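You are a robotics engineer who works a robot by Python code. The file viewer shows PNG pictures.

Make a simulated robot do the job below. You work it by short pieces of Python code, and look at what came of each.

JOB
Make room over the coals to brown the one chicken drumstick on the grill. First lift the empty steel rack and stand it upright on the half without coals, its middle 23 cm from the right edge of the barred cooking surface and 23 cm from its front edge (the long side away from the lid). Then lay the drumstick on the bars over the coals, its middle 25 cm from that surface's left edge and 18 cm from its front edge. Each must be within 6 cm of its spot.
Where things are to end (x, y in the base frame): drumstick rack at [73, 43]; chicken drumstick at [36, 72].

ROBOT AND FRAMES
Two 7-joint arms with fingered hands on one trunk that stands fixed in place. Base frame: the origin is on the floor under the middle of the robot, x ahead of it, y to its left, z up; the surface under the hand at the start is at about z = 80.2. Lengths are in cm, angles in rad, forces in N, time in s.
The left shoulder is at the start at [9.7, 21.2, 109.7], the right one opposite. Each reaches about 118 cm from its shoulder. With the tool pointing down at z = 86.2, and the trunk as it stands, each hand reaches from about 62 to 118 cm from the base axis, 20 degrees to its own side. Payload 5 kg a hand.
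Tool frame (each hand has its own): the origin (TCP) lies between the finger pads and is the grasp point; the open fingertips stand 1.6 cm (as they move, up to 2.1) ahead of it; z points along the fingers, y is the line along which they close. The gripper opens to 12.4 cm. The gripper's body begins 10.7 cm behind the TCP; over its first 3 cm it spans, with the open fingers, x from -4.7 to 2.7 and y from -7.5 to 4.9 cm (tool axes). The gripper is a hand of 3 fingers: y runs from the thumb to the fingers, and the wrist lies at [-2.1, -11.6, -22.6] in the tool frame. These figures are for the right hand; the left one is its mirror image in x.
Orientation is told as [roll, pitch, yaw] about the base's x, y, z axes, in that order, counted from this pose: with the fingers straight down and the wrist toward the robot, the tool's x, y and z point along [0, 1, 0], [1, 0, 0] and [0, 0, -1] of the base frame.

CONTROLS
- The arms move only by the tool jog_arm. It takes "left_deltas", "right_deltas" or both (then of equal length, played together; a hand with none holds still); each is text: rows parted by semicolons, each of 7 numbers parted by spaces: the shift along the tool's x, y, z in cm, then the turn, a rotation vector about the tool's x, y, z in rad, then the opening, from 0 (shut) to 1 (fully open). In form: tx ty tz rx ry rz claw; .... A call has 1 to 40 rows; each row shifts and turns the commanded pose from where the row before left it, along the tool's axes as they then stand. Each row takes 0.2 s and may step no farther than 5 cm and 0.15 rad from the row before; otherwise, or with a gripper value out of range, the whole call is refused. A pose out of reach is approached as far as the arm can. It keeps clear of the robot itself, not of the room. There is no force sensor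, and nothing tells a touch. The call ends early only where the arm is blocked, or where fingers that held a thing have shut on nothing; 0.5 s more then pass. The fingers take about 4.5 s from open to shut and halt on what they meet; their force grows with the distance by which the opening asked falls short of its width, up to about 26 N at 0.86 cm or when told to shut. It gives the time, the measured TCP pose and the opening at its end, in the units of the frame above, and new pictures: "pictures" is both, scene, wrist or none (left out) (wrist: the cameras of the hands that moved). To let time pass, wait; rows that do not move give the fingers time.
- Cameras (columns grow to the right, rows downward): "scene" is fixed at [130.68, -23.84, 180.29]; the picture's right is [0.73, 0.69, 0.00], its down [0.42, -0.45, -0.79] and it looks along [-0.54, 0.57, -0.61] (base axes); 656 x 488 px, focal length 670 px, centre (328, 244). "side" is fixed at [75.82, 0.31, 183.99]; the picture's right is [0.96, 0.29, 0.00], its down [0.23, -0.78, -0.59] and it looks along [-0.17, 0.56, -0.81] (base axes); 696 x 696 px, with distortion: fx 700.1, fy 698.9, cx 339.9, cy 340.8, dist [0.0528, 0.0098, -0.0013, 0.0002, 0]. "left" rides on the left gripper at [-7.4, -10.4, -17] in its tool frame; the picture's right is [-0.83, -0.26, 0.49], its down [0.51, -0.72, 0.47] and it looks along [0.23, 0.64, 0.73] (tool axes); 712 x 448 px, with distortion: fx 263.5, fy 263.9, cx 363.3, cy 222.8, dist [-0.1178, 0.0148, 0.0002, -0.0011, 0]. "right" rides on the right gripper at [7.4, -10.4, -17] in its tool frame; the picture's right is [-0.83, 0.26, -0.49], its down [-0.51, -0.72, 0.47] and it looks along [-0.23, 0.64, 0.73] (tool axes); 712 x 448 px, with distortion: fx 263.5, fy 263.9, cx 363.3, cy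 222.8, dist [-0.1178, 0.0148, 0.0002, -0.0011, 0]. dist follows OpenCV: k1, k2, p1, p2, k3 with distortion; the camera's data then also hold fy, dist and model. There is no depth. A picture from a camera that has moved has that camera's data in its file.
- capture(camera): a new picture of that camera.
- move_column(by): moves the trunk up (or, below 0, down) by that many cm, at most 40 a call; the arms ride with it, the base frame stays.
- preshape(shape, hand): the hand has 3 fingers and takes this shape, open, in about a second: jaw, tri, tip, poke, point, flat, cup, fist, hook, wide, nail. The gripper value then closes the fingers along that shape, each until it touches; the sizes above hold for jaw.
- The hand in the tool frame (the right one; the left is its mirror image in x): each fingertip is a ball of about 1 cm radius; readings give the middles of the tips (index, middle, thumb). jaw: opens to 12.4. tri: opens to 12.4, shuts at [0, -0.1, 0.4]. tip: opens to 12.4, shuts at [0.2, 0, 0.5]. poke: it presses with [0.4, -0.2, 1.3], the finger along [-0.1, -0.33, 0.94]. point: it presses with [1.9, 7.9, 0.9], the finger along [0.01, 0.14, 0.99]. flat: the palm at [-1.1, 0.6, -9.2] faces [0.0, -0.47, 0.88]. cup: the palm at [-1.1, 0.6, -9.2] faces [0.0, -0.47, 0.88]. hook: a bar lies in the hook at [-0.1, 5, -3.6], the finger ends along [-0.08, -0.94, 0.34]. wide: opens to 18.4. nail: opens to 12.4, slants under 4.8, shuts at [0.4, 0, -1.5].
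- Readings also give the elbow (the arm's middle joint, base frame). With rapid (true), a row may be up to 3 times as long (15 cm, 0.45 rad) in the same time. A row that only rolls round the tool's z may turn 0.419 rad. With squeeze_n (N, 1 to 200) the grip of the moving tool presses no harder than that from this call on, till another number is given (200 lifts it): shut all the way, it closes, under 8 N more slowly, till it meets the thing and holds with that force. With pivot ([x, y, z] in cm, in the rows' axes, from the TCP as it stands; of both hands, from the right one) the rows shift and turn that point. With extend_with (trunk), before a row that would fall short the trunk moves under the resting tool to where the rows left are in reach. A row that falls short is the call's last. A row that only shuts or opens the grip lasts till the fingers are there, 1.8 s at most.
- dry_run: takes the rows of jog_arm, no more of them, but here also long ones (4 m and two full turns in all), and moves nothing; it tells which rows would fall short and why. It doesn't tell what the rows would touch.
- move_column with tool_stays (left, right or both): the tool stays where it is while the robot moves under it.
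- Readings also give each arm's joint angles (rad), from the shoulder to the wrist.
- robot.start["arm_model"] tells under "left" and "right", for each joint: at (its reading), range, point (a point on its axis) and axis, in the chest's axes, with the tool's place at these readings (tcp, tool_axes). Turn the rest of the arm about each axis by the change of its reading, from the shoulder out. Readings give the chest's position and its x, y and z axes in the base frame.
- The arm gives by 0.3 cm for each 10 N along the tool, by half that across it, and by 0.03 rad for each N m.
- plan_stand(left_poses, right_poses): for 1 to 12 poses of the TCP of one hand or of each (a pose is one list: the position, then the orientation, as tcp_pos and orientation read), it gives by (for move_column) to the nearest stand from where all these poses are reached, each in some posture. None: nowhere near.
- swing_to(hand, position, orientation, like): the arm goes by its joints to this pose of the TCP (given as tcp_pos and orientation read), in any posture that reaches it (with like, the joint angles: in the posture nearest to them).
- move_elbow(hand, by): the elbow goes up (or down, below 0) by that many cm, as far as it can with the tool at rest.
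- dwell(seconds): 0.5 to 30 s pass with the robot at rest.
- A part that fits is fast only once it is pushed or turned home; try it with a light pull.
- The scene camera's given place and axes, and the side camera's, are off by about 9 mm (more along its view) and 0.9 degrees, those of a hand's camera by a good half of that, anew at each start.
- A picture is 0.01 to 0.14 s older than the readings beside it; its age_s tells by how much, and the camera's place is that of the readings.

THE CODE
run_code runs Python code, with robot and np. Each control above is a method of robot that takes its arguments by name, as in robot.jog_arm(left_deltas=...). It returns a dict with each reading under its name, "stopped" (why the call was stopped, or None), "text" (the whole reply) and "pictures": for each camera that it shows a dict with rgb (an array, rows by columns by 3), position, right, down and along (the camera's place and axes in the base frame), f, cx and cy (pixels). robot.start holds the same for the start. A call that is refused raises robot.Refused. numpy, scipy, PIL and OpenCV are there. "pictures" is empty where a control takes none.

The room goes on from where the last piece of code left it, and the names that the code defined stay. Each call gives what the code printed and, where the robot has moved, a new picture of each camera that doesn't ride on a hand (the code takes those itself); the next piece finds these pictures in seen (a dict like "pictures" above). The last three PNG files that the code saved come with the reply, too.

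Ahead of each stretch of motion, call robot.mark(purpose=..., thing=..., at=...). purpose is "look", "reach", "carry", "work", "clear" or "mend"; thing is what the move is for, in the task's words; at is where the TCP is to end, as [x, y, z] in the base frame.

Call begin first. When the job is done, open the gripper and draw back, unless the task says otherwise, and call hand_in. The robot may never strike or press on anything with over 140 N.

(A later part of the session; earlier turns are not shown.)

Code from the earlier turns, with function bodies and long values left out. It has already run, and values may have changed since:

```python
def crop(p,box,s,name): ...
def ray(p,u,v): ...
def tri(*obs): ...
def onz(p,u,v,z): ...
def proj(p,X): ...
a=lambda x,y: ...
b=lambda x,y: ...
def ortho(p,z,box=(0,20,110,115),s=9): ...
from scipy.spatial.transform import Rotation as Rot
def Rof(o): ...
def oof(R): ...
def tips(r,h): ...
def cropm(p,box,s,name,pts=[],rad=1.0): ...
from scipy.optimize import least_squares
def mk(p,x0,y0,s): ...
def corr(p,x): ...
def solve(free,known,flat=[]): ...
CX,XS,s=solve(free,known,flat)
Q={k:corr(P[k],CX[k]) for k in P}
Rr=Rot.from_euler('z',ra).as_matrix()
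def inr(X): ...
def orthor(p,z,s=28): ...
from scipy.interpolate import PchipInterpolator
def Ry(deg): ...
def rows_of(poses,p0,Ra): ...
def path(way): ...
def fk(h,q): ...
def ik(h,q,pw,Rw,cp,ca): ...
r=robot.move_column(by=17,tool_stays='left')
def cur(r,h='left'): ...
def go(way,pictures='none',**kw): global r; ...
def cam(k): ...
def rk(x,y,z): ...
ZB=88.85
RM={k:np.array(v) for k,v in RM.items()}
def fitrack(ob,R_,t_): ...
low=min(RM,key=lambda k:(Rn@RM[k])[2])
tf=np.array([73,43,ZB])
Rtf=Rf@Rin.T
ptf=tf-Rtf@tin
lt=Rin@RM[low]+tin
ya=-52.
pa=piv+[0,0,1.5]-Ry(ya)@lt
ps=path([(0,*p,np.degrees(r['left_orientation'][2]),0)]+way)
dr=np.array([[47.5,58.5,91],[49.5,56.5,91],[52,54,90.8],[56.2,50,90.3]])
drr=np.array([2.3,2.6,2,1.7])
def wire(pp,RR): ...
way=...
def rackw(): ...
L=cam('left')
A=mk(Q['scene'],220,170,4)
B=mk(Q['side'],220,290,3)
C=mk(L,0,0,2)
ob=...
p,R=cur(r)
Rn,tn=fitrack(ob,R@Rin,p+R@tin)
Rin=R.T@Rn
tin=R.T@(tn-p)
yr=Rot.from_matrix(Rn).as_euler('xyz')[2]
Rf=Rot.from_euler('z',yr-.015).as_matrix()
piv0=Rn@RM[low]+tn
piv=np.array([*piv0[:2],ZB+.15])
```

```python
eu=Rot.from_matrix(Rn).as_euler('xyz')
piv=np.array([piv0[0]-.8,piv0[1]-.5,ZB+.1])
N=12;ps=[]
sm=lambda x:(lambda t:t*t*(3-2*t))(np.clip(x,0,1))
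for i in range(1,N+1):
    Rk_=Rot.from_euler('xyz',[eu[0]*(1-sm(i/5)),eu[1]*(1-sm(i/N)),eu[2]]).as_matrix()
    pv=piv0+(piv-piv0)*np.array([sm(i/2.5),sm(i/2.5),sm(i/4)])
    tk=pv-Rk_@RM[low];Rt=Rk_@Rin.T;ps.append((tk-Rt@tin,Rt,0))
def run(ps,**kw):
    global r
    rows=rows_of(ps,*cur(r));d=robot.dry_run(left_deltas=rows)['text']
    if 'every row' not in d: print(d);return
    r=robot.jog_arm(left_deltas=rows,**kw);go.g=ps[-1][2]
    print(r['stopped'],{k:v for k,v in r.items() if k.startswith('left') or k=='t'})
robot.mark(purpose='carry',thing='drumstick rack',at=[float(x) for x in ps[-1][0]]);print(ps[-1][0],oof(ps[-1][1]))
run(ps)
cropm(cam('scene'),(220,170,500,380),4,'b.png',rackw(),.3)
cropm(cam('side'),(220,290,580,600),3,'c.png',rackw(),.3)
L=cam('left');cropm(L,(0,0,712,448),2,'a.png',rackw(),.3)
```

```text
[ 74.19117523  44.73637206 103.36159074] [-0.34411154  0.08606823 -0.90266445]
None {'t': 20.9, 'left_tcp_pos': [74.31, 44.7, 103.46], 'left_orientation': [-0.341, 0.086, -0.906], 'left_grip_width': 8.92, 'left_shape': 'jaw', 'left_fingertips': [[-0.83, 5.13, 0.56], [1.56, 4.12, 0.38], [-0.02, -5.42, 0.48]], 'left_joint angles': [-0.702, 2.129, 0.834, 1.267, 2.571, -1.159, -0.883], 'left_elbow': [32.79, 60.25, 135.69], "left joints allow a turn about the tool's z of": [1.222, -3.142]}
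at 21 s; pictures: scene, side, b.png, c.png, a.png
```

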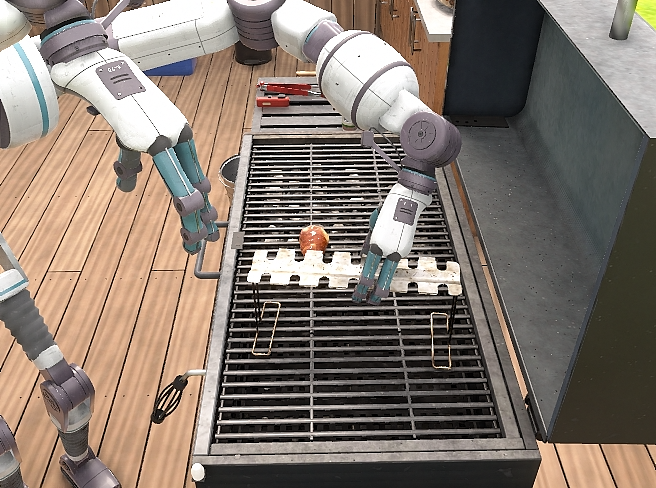

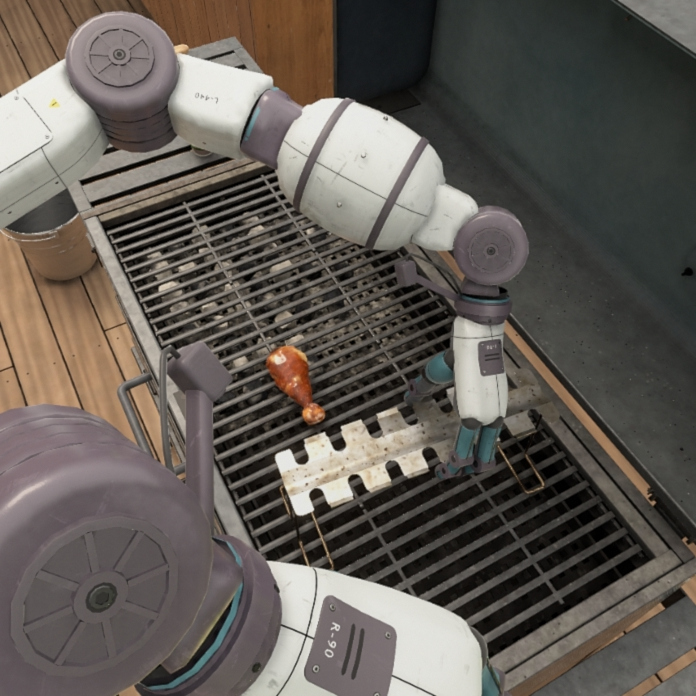

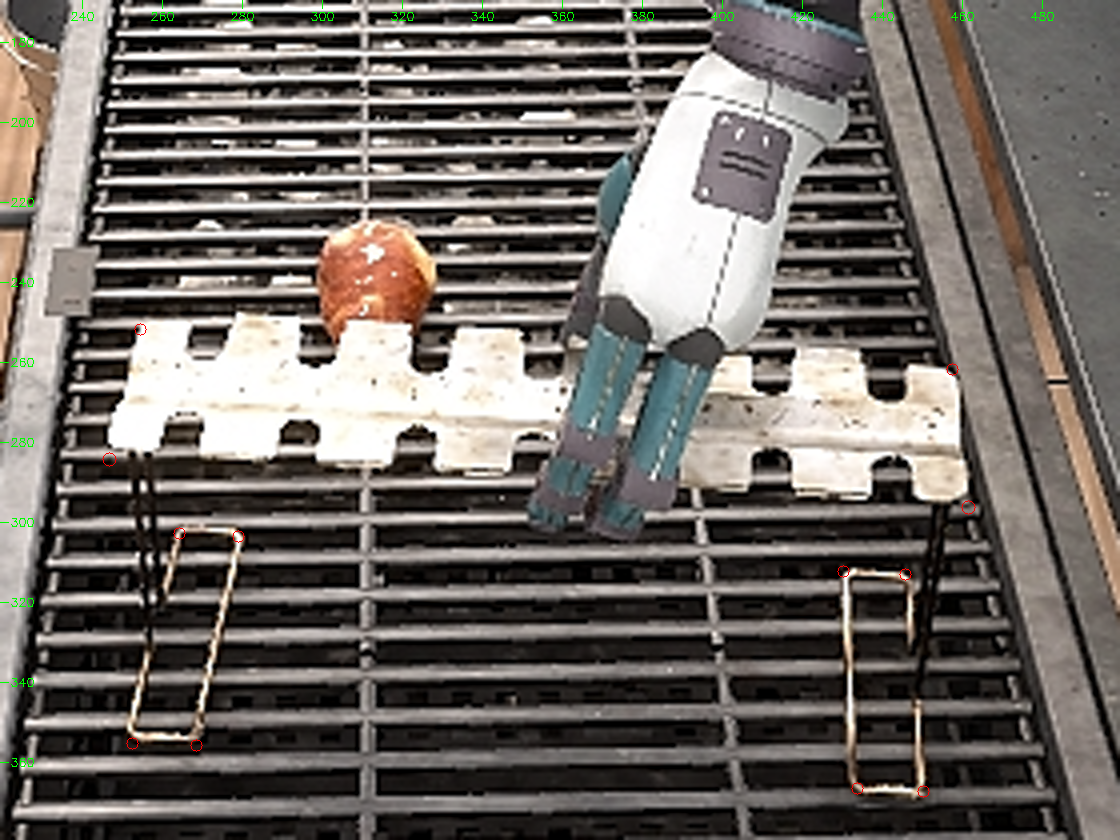

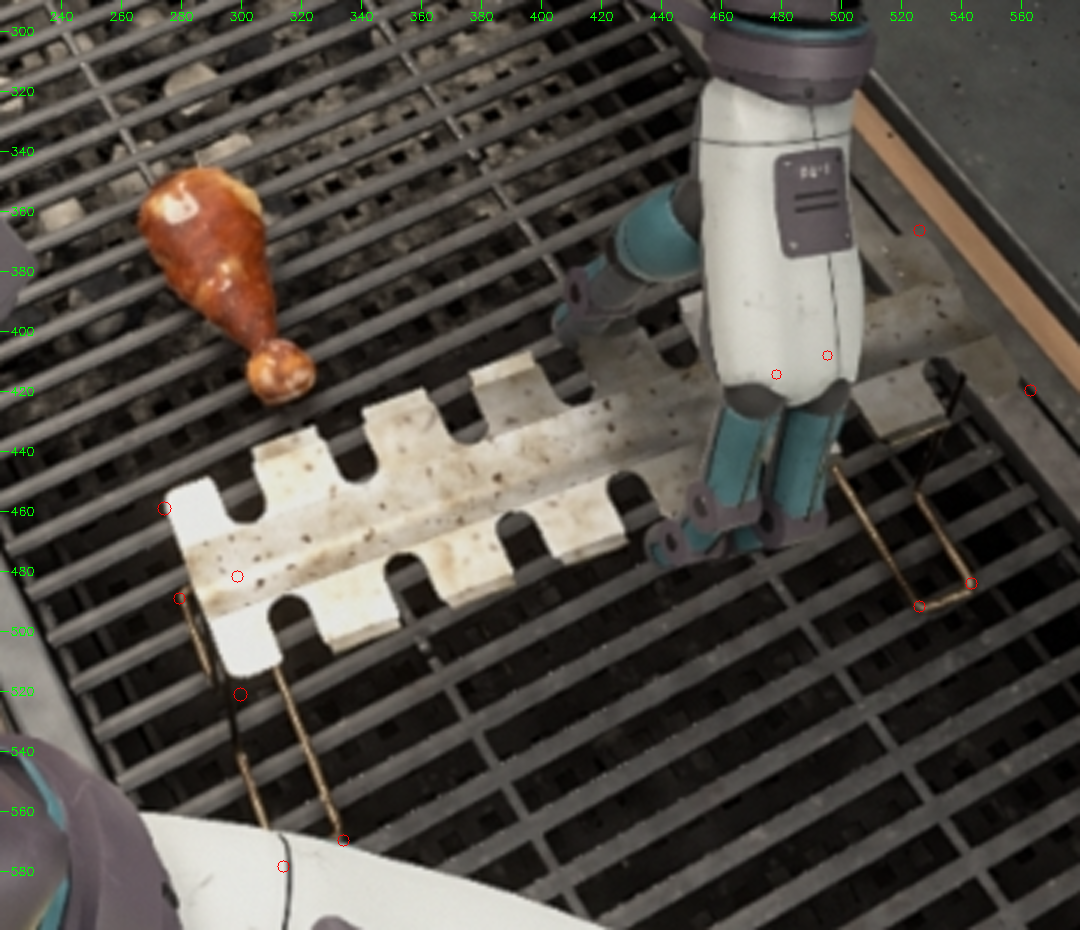

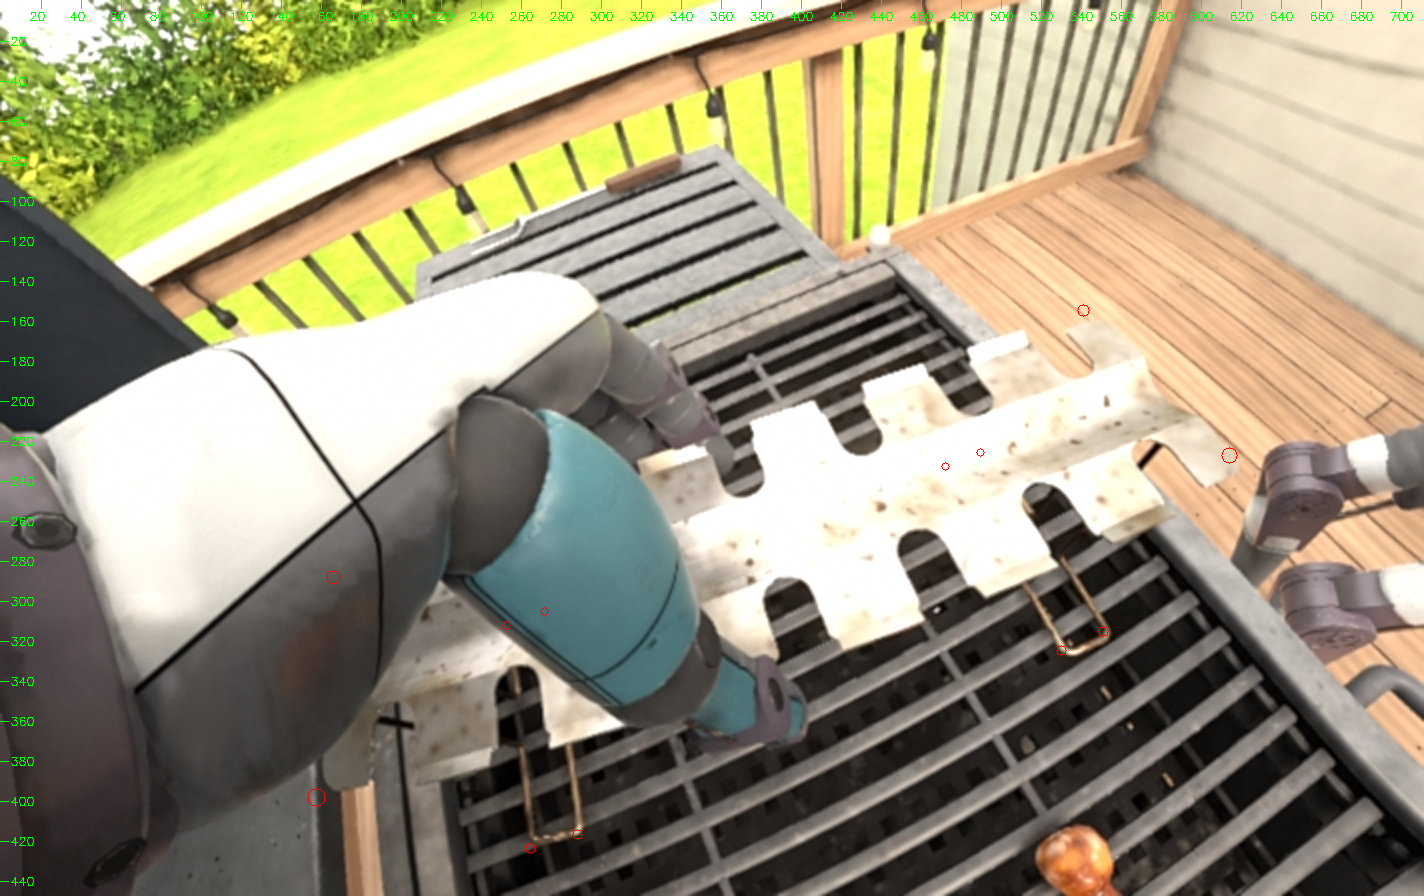

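```python
p,R=cur(r)
robot.mark(purpose='clear',thing='drumstick rack',at=[float(p[0]),float(p[1]),110.])
run([(p,R,1.0)])
Rf=Rot.from_euler('z',eu[2]).as_matrix();tf=piv-Rf@RM[low];print(tf,[(Rf.T@(t-tf)).round(2) for t in tips(r,'left')])
from scipy import ndimage as ni
def dmask(p,X):
    im=p['rgb'].astype(int);m=(im[...,0]-im[...,2]>42)&(im[...,0]>80)
    lab,n=ni.label(ni.binary_fill_holes(ni.binary_closing(m,iterations=1)));u,v=proj(p,X)[0].round().astype(int)
    return lab==lab[v,u]
U=np.array([.7071,-.7071,0]);Wd=np.array([.7071,.7071,0])
us,ws,zs=np.arange(-12,8,.2),np.arange(70,80,.2),np.arange(88,95,.2)
G=np.stack(np.meshgrid(us,ws,zs,indexing='ij'),-1);X=G[...,:1]*U+G[...,1:2]*Wd+G[...,2:]*[0,0,1];X=X.reshape(-1,3)
occ=np.ones(len(X),bool)
for k in ['scene','side','left']:
    m=dmask(Q[k],[49.5,56.5,91]);uv=proj(Q[k],X);occ&=ni.map_coordinates(m.astype(float),[uv[:,1],uv[:,0]],order=1)>.5
O=occ.reshape(G.shape[:3]);print('centroid',G[O].mean(0),X[occ].mean(0),occ.sum()*.008)
for i in range(0,len(us),4):
    if O[i].any(): q=G[i][O[i]];print(round(us[i],1),'w',q[:,1].min().round(1),q[:,1].max().round(1),'z',q[:,2].min().round(1),q[:,2].max().round(1),q.mean(0).round(1))
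DX=X[occ]
cropm(cam('scene'),(220,170,500,380),4,'b.png',[Rf@v+tf for v in RM.values()],.3)
```

```text
None {'t': 22.8, 'left_tcp_pos': [74.27, 44.58, 103.47], 'left_orientation': [-0.342, 0.082, -0.906], 'left_grip_width': 12.14, 'left_shape': 'jaw', 'left_fingertips': [[-0.88, 7.02, 0.34], [1.65, 7.11, 0.5], [-0.03, -7.33, 0.22]], 'left_joint angles': [-0.702, 2.128, 0.834, 1.271, 2.571, -1.155, -0.881], 'left_elbow': [32.84, 60.54, 135.47], "left joints allow a turn about the tool's z of": [1.222, -3.142]}
[73.10012873 43.33493814 88.8       ] [array([ 0.6 , -6.75, 14.07]), array([ 2.93, -6.81, 13.07]), array([ 1.75,  7.54, 15.07])]
centroid [-2.24189768 74.98711818 91.2241587 ] [51.43814542 54.60863712 91.2241587 ] 339.952
-8.0 w 73.6 76.6 z 88.2 92.4 [-8.  74.7 90.7]
-7.2 w 72.6 78.2 z 88.0 93.2 [-7.2 75.4 90.4]
-6.4 w 72.2 78.6 z 88.0 93.8 [-6.4 75.4 90.7]
-5.6 w 72.2 78.6 z 88.0 94.4 [-5.6 75.3 91. ]
-4.8 w 72.2 78.6 z 88.0 94.8 [-4.8 75.3 91.3]
-4.0 w 72.2 78.4 z 88.0 94.8 [-4.  75.1 91.4]
-3.2 w 72.2 78.0 z 88.0 94.8 [-3.2 75.  91.4]
-2.4 w 72.2 77.6 z 88.0 94.8 [-2.4 74.8 91.4]
-1.6 w 72.2 77.4 z 88.0 94.8 [-1.6 74.7 91.5]
-0.8 w 72.2 77.2 z 88.0 94.8 [-0.8 74.6 91.6]
-0.0 w 72.6 76.8 z 88.0 94.8 [-0.  74.7 91.5]
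0.8 w 73.0 76.6 z 88.0 94.8 [ 0.8 74.8 91.4]
1.6 w 72.6 76.8 z 88.0 94.8 [ 1.6 74.7 91.5]
2.4 w 72.6 76.8 z 88.0 94.8 [ 2.4 74.7 91.6]
3.2 w 72.6 76.6 z 88.0 94.8 [ 3.2 74.8 91.5]
4.0 w 73.2 76.8 z 88.0 94.8 [ 4.  74.9 91.1]
4.8 w 73.4 76.8 z 88.8 93.2 [ 4.8 75.  90.7]
5.6 w 73.8 76.4 z 89.4 91.2 [ 5.6 75.1 90.3]
at 23 s; pictures: scene, side, b.png
```

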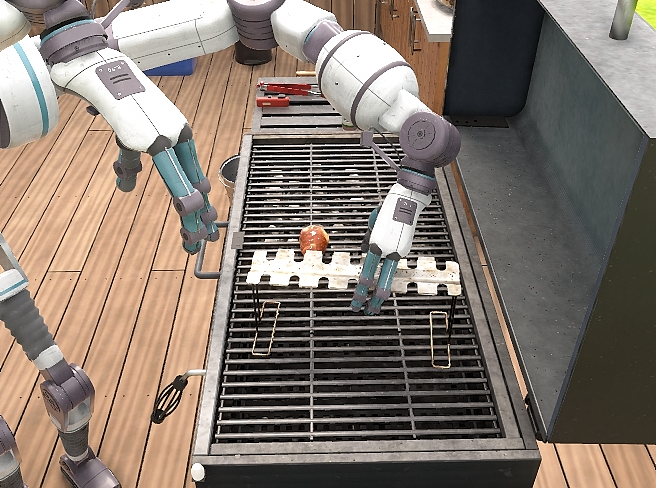

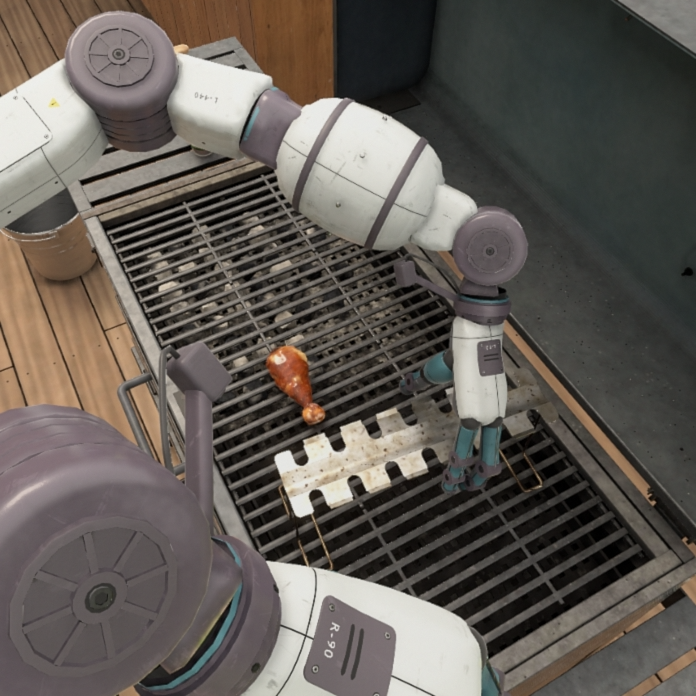

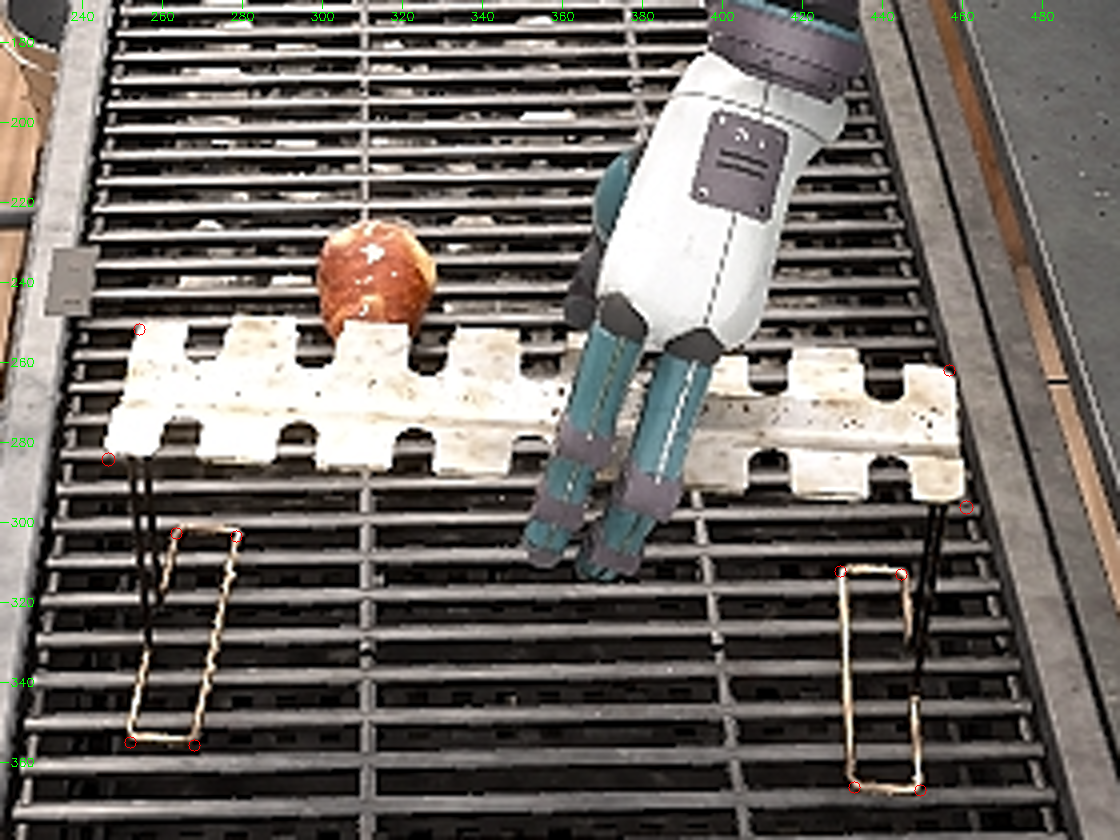

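```python
gd=-4.3*U+75.25*Wd;yd=40.
p,R=cur(r);o=r['left_orientation']
way=[(0,*p,np.degrees(o[2]),1),(3,p[0]+.5,p[1]+.2,109.5,np.degrees(o[2]),1),(6,p[0]-3,p[1]+1.8,112,-40,1),(13,56,53.3,109,13,.82),(17,gd[0]+.5,gd[1]-.2,101,37,.78),(20,gd[0],gd[1],96,yd,.78)]
w=np.array(way,float);f=PchipInterpolator(w[:,0],w[:,1:]);ps=[]
for i in range(1,21):
    v=f(i);k=1-sm((i-2)/12)
    ps.append((v[:3],Rof([o[0]*k,o[1]*k,np.radians(v[3])]),float(v[4])))
pl=np.array([Rf@[x,y,16]+tf for x in np.arange(-18,18.1,1) for y in np.arange(-4.7,4.8,.94)])
hp=np.array([[-.87,7.1,.4],[1.6,7.1,.45],[0,-7.2,.2],[-7.4,-10.4,-17],[1.6,8,-5]])
pp0,RR0=p,R
for pp,RR,_ in ps:
    print(pp.round(1),np.linalg.norm(pp-pp0).round(1),Rot.from_matrix(RR0.T@RR).magnitude().round(3),(np.linalg.norm((pp+hp@RR.T)[:,None]-pl,axis=2).min()-1).round(1));pp0,RR0=pp,RR
robot.mark(purpose='reach',thing='chicken drumstick',at=[float(gd[0]),float(gd[1]),90.9])
run(ps)
cropm(cam('scene'),(220,130,500,380),4,'b.png',tips(r,'left'))
cropm(cam('side'),(170,250,400,450),4,'c.png',tips(r,'left'))
L=cam('left');cropm(L,(200,100,600,448),3,'a.png',[gd+[0,0,90.9],gd+[0,0,90.9]+3.1*Wd,gd+[0,0,90.9]-3.1*Wd,XS['knob'],XS['spot1'],XS['spot2']],.2)
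```

```text
Traceback (most recent call last):
  File "code23", line 13, in <module>
    print(pp.round(1),np.linalg.norm(pp-pp0).round(1),Rot.from_matrix(RR0.T@RR).magnitude().round(3),(np.linalg.norm((pp+hp@RR.T)[:,None]-pl,axis=2).min()-1).round(1));pp0,RR0=pp,RR
                                                      ^^^^^^^^^^^^^^^^^^^^^^^^^^^^^^^^^^^^^^^^^^^
AttributeError: 'float' object has no attribute 'round'
at 23 s; pictures: none, as the robot has not moved
```

```python
pp0,RR0=p,R;chk=[]
for pp,RR,_ in ps:
    chk.append([np.linalg.norm(pp-pp0),Rot.from_matrix(RR0.T@RR).magnitude(),np.linalg.norm((pp+hp@RR.T)[:,None]-pl,axis=2).min()-1]);pp0,RR0=pp,RR
chk=np.array(chk);print(chk.round(3).T)
if chk[:,0].max()<4.9 and chk[:,1].max()<.149 and chk[:,2].min()>1:
    robot.mark(purpose='reach',thing='chicken drumstick',at=[float(gd[0]),float(gd[1]),90.9])
    run(ps)
    cropm(cam('scene'),(220,130,500,380),4,'b.png',tips(r,'left'))
    cropm(cam('side'),(170,250,400,450),4,'c.png',tips(r,'left'))
    L=cam('left');cropm(L,(200,100,600,448),3,'a.png',[gd+[0,0,90.9],gd+[0,0,90.9]+3.1*Wd,gd+[0,0,90.9]-3.1*Wd,XS['knob'],XS['spot1'],XS['spot2']],.2)
```

```text
[[2.4820e+00 2.0690e+00 1.5130e+00 1.3470e+00 1.7590e+00 1.7440e+00
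  1.8890e+00 2.3480e+00 2.6420e+00 2.7710e+00 2.7340e+00 2.5350e+00
  2.1790e+00 2.3160e+00 2.8290e+00 2.8210e+00 2.2630e+00 1.7840e+00
  1.6770e+00 1.5730e+00]
 [0.0000e+00 0.0000e+00 7.0000e-03 3.8000e-02 8.4000e-02 9.7000e-02
  1.0700e-01 1.3000e-01 1.4500e-01 1.5200e-01 1.5100e-01 1.4300e-01
  1.2700e-01 1.2500e-01 1.2800e-01 1.0600e-01 6.0000e-02 2.6000e-02
  1.9000e-02 7.0000e-03]
 [1.3510e+00 1.8790e+00 2.9300e+00 3.7160e+00 4.4510e+00 4.9470e+00
  4.9890e+00 4.9260e+00 4.7260e+00 4.8070e+00 5.7560e+00 7.6080e+00
  9.6170e+00 1.1672e+01 1.3984e+01 1.6193e+01 1.7208e+01 1.5941e+01
  1.4835e+01 1.3904e+01]]
at 23 s; pictures: none, as the robot has not moved
```

```python
ps=[]
for i in np.linspace(0,20,22)[1:]:
    v=f(i);k=1-sm((i-2)/12)
    ps.append((v[:3],Rof([o[0]*k,o[1]*k,np.radians(v[3])]),float(min(1,v[4]))))
robot.mark(purpose='reach',thing='chicken drumstick',at=[float(gd[0]),float(gd[1]),90.9])
run(ps)
cropm(cam('scene'),(220,130,500,380),4,'b.png',tips(r,'left'))
cropm(cam('side'),(170,250,400,450),4,'c.png',tips(r,'left'))
L=cam('left');cropm(L,(200,100,600,448),3,'a.png',[gd+[0,0,90.9],gd+[0,0,90.9]+3.1*Wd,gd+[0,0,90.9]-3.1*Wd,XS['knob'],XS['spot1'],XS['spot2']],.2)
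```

```text
None {'t': 27.5, 'left_tcp_pos': [49.99, 56.08, 96.38], 'left_orientation': [0.002, 0.006, 0.704], 'left_grip_width': 9.55, 'left_shape': 'jaw', 'left_fingertips': [[-0.94, 5.76, 0.44], [1.52, 5.83, 0.51], [-0.01, -5.89, 0.31]], 'left_joint angles': [-0.138, 1.147, 0.62, 2.286, 0.723, -1.515, 1.093], 'left_elbow': [-0.43, 65.69, 110.03], "left joints allow a turn about the tool's z of": [4.189, -0.873]}
at 27 s; pictures: scene, side, b.png, c.png, a.png
```

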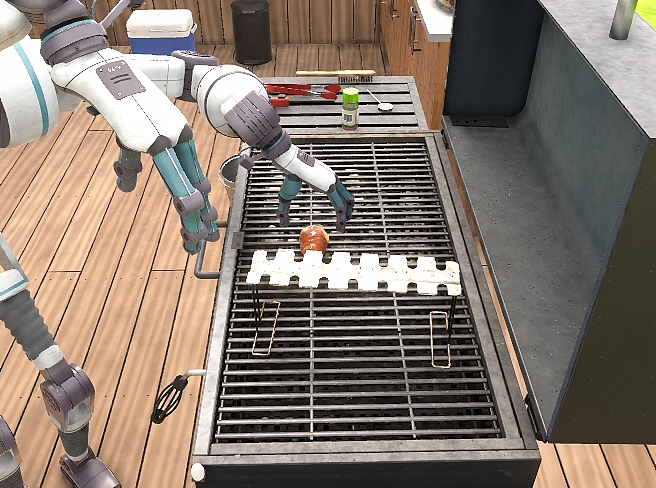

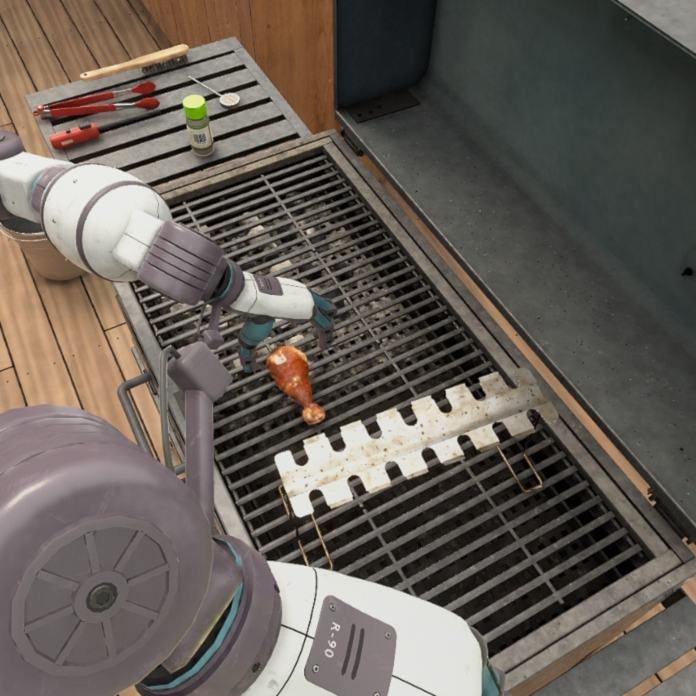

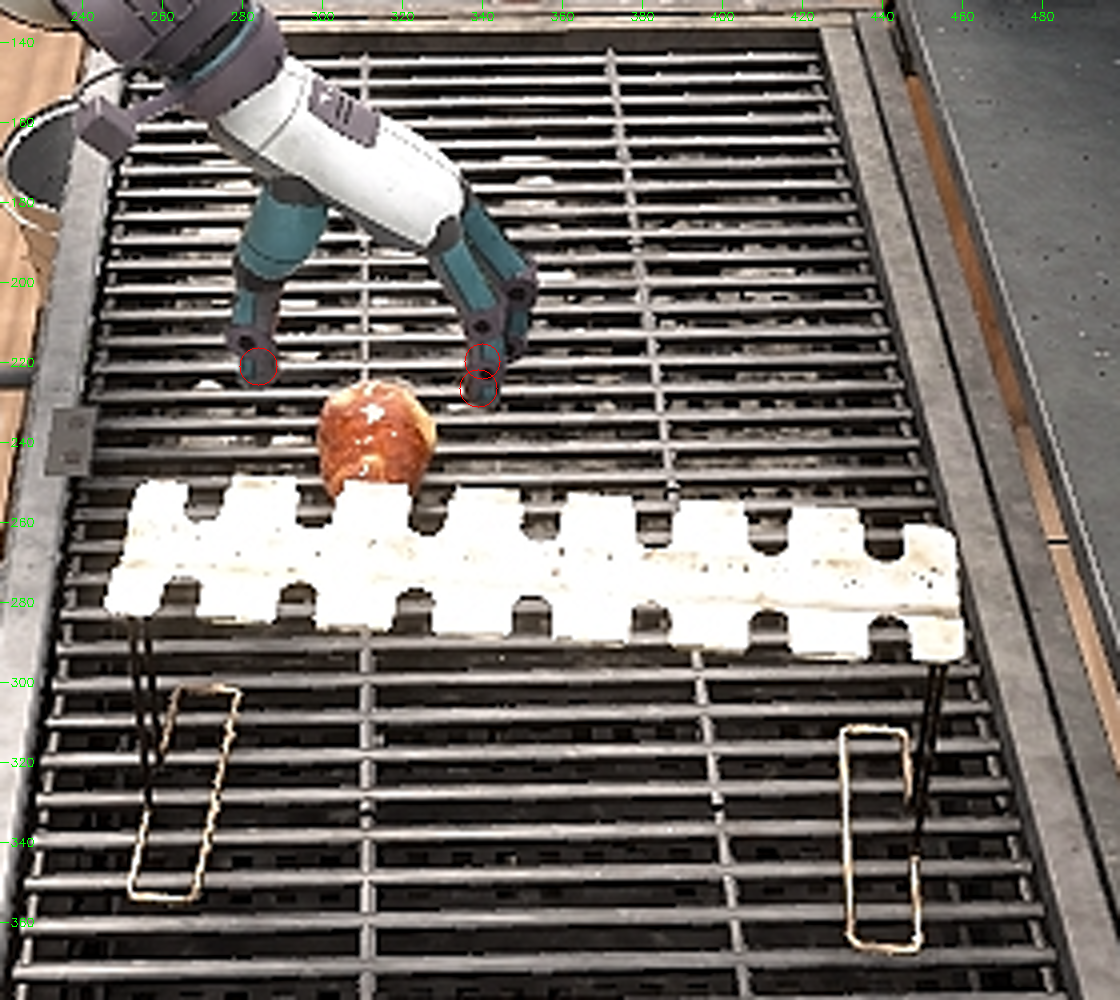

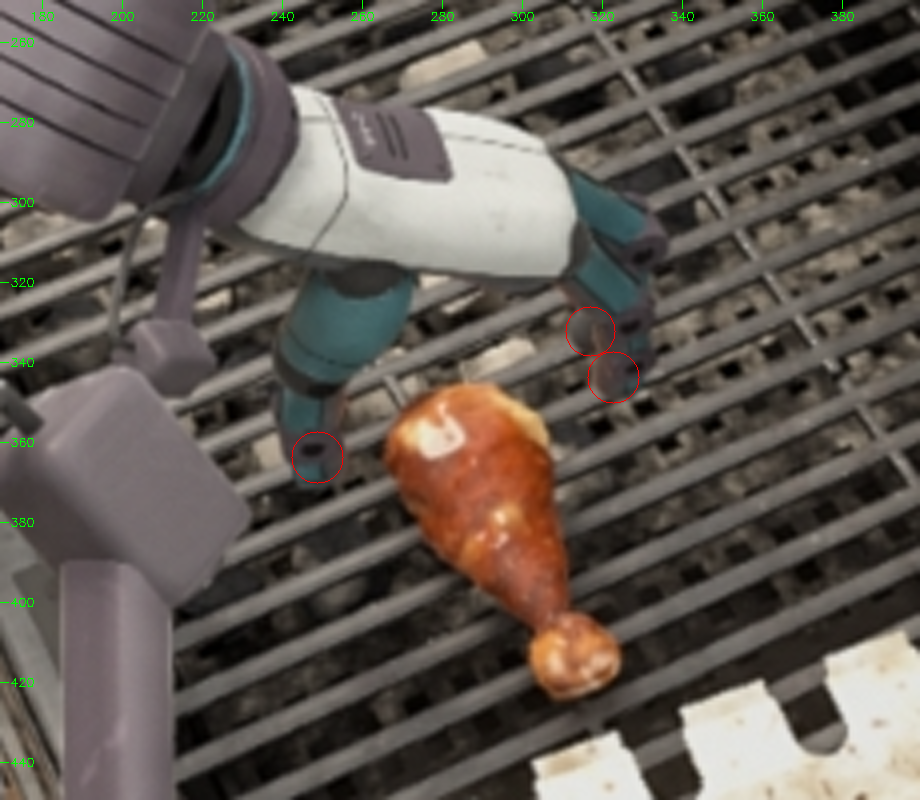

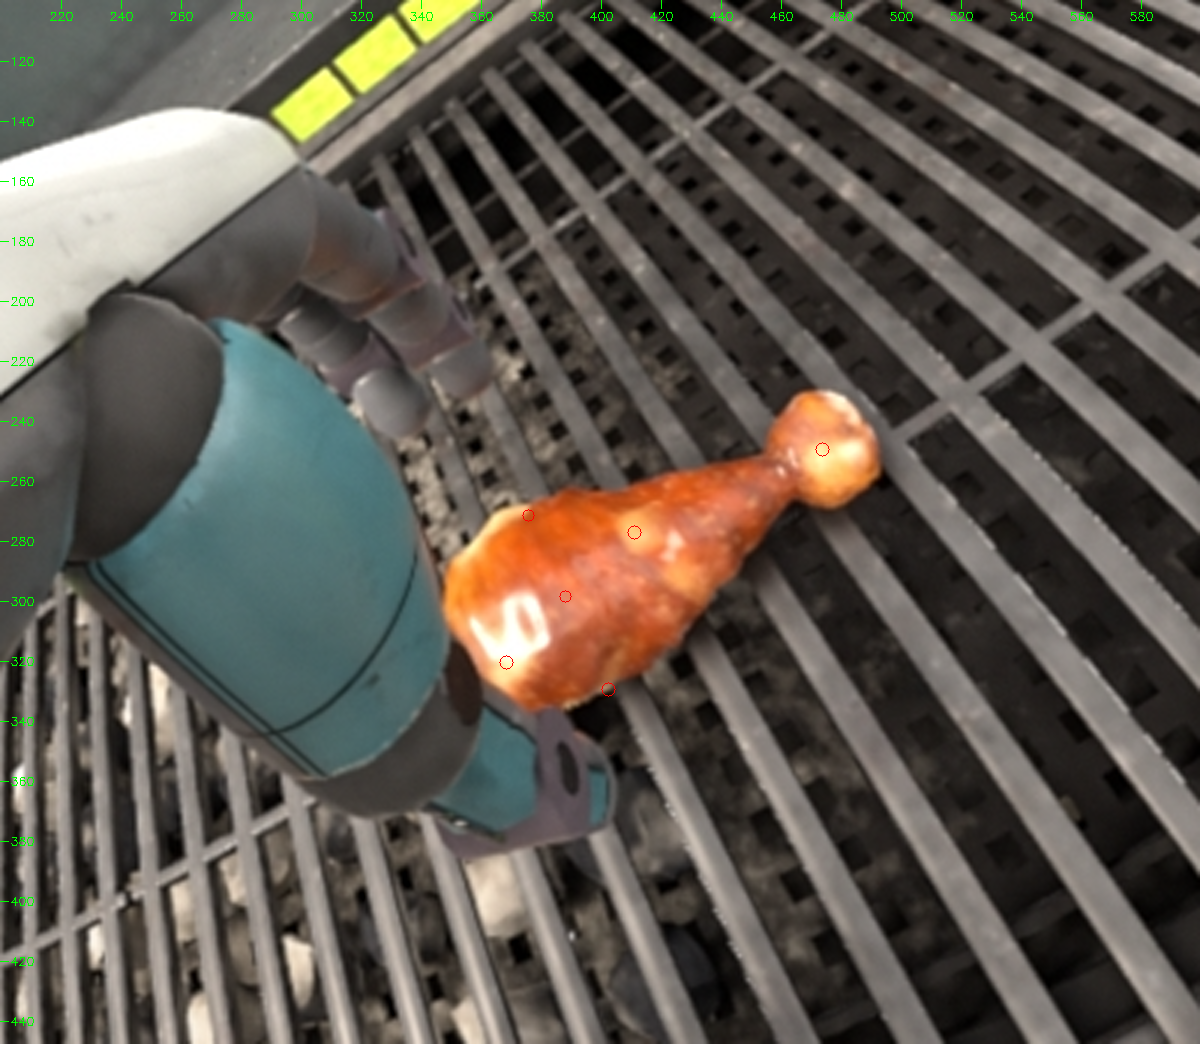

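```python
r2=robot.capture(camera='left');print(r2.get('left_tcp_pos'),r2.get('left_orientation'))
if 'left_tcp_pos' in r2: r=r2
gd=-3.9*U+75.2*Wd
robot.mark(purpose='reach',thing='chicken drumstick',at=[float(gd[0]),float(gd[1]),91.0])
go([(2,gd[0],gd[1],93.2,yd,.75),(5,gd[0],gd[1],91.0,yd,.68),(6,gd[0],gd[1],91.0,yd,0)],squeeze_n=14)
print(tips(r,'left'))
cropm(cam('side'),(170,250,400,450),4,'c.png',tips(r,'left'))
L=cam('left');cropm(L,(200,100,600,448),3,'a.png',[XS['knob'],XS['spot1'],XS['spot2']],.2)
```

```text
None None
None {'t': 31.2, 'left_tcp_pos': [50.51, 56.08, 90.84], 'left_orientation': [0.002, -0.002, 0.694], 'left_grip_width': 4.45, 'left_shape': 'jaw', 'left_fingertips': [[-0.94, 2.86, 0.49], [1.59, 3.06, 0.54], [0.02, -3.57, 0.37]], 'left_joint angles': [-0.152, 1.131, 0.506, 2.251, 0.625, -1.412, 1.126], 'left_elbow': [-1.43, 65.04, 108.85], "left joints allow a turn about the tool's z of": [4.189, -1.047]}
[[53.30982782 57.18811306 90.35384196]
 [51.84534344 59.26096176 90.30930215]
 [47.75307211 53.81298758 90.46290148]]
at 31 s; pictures: scene, side, c.png, a.png
```

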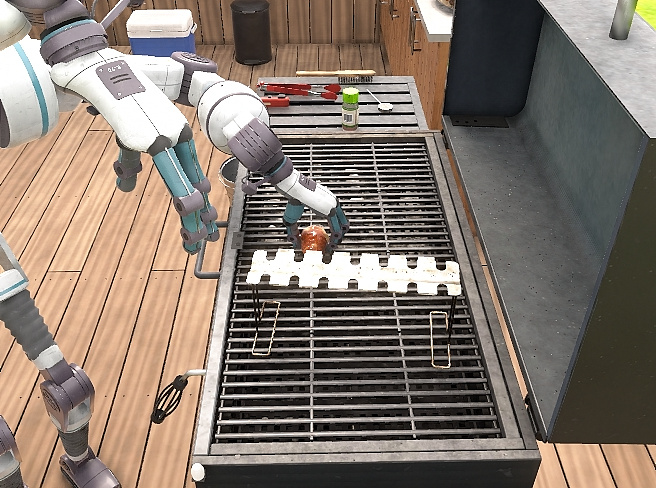

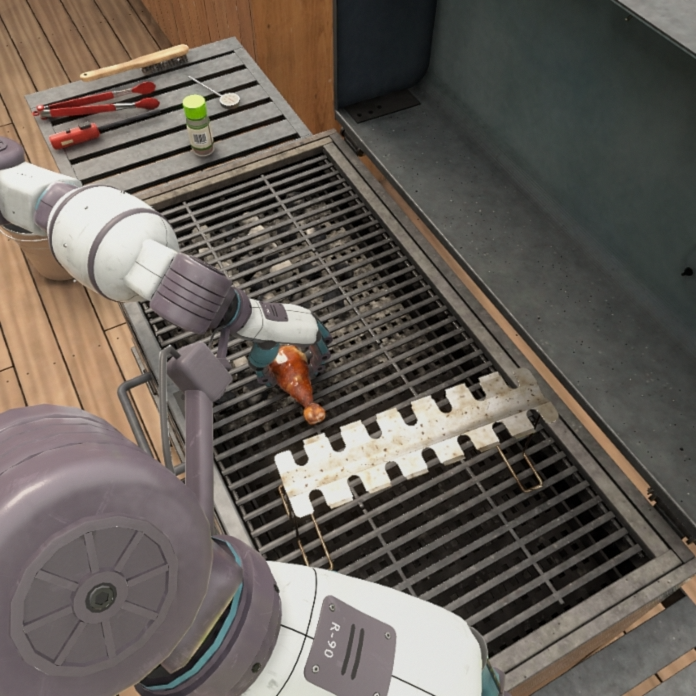

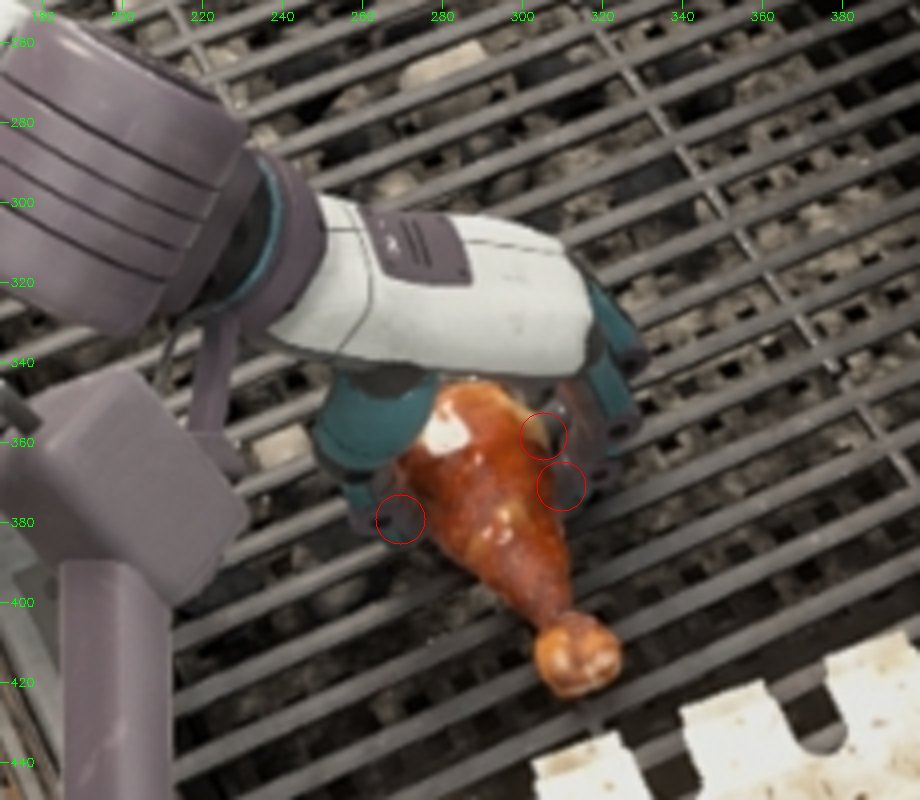

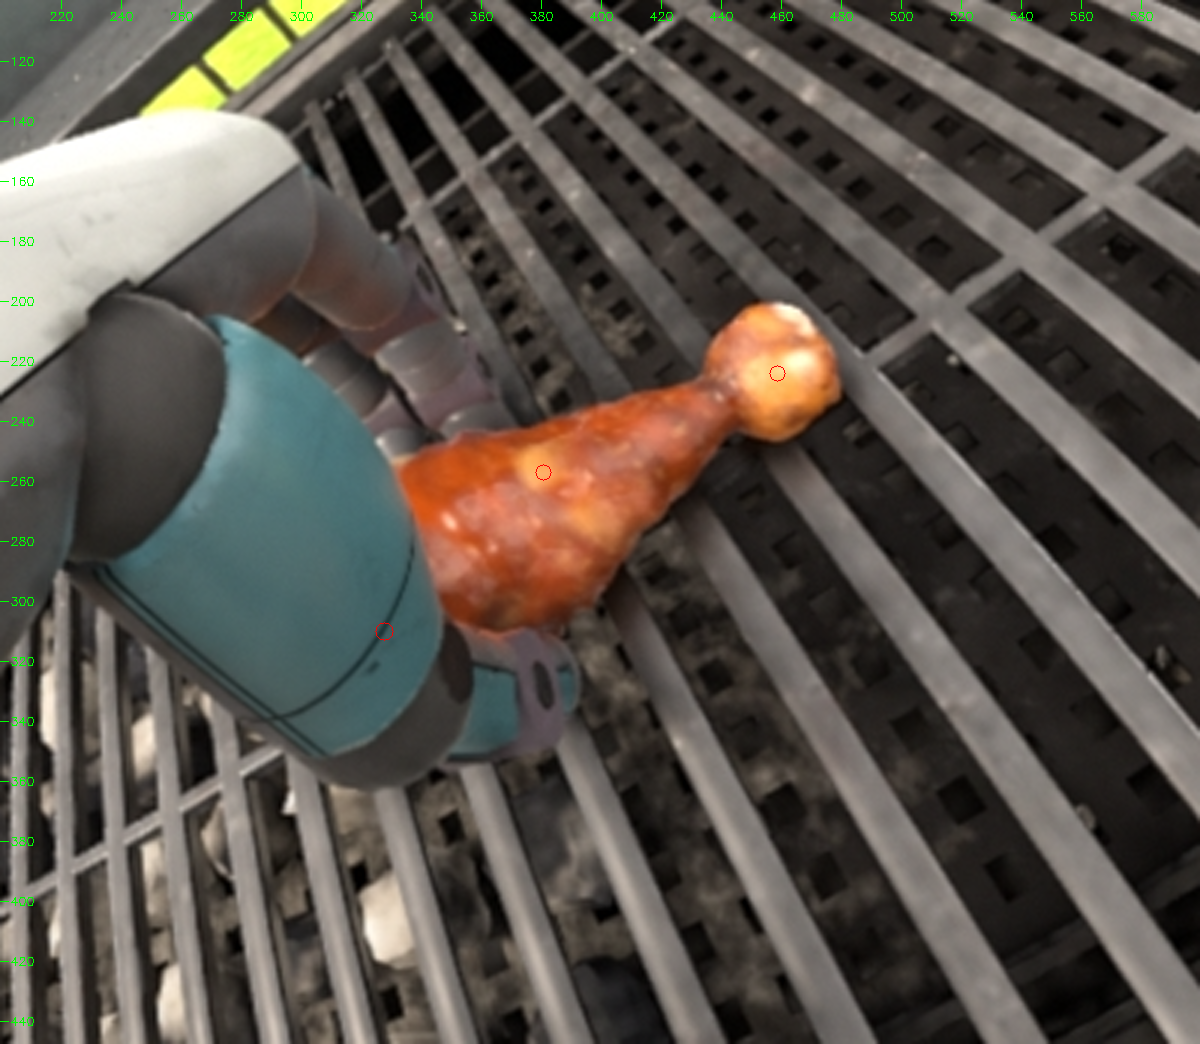

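```python
pd,Rd=cur(r);sh=-23.3*U+1.1*Wd;pe=pd+sh
din=[Rd.T@(XS[k]-pd) for k in('knob','spot1','spot2')]
robot.mark(purpose='carry',thing='chicken drumstick',at=[float(x) for x in pe])
go([(2,*(pd+[0,0,2]),yd,0),(4,*(pd+sh*.08+[0,0,4.5]),yd,0),(8,*(pd+sh*.5+[0,0,5.5]),yd,0),(12,*(pd+sh*.94+[0,0,4.2]),yd,0),(15,*(pe+[0,0,1.5]),yd,0)])
def dw():
    p,R=cur(r);return [p+R@v for v in din]
cropm(cam('scene'),(240,120,400,260),6,'b.png',dw(),.2)
cropm(cam('side'),(130,170,360,370),4,'c.png',dw(),.2)
L=cam('left');cropm(L,(200,100,600,448),3,'a.png',dw(),.2)
```

```text
None {'t': 34.6, 'left_tcp_pos': [34.78, 73.35, 92.21], 'left_orientation': [0.0, -0.003, 0.702], 'left_grip_width': 4.43, 'left_shape': 'jaw', 'left_fingertips': [[-0.94, 2.86, 0.49], [1.61, 3.16, 0.39], [0.02, -3.57, 0.37]], 'left_joint angles': [-0.372, 0.738, 1.066, 2.129, 0.829, -1.319, 0.485], 'left_elbow': [-16.35, 55.68, 102.27], "left joints allow a turn about the tool's z of": [3.665, -2.094]}
at 35 s; pictures: scene, side, b.png, c.png, a.png
```

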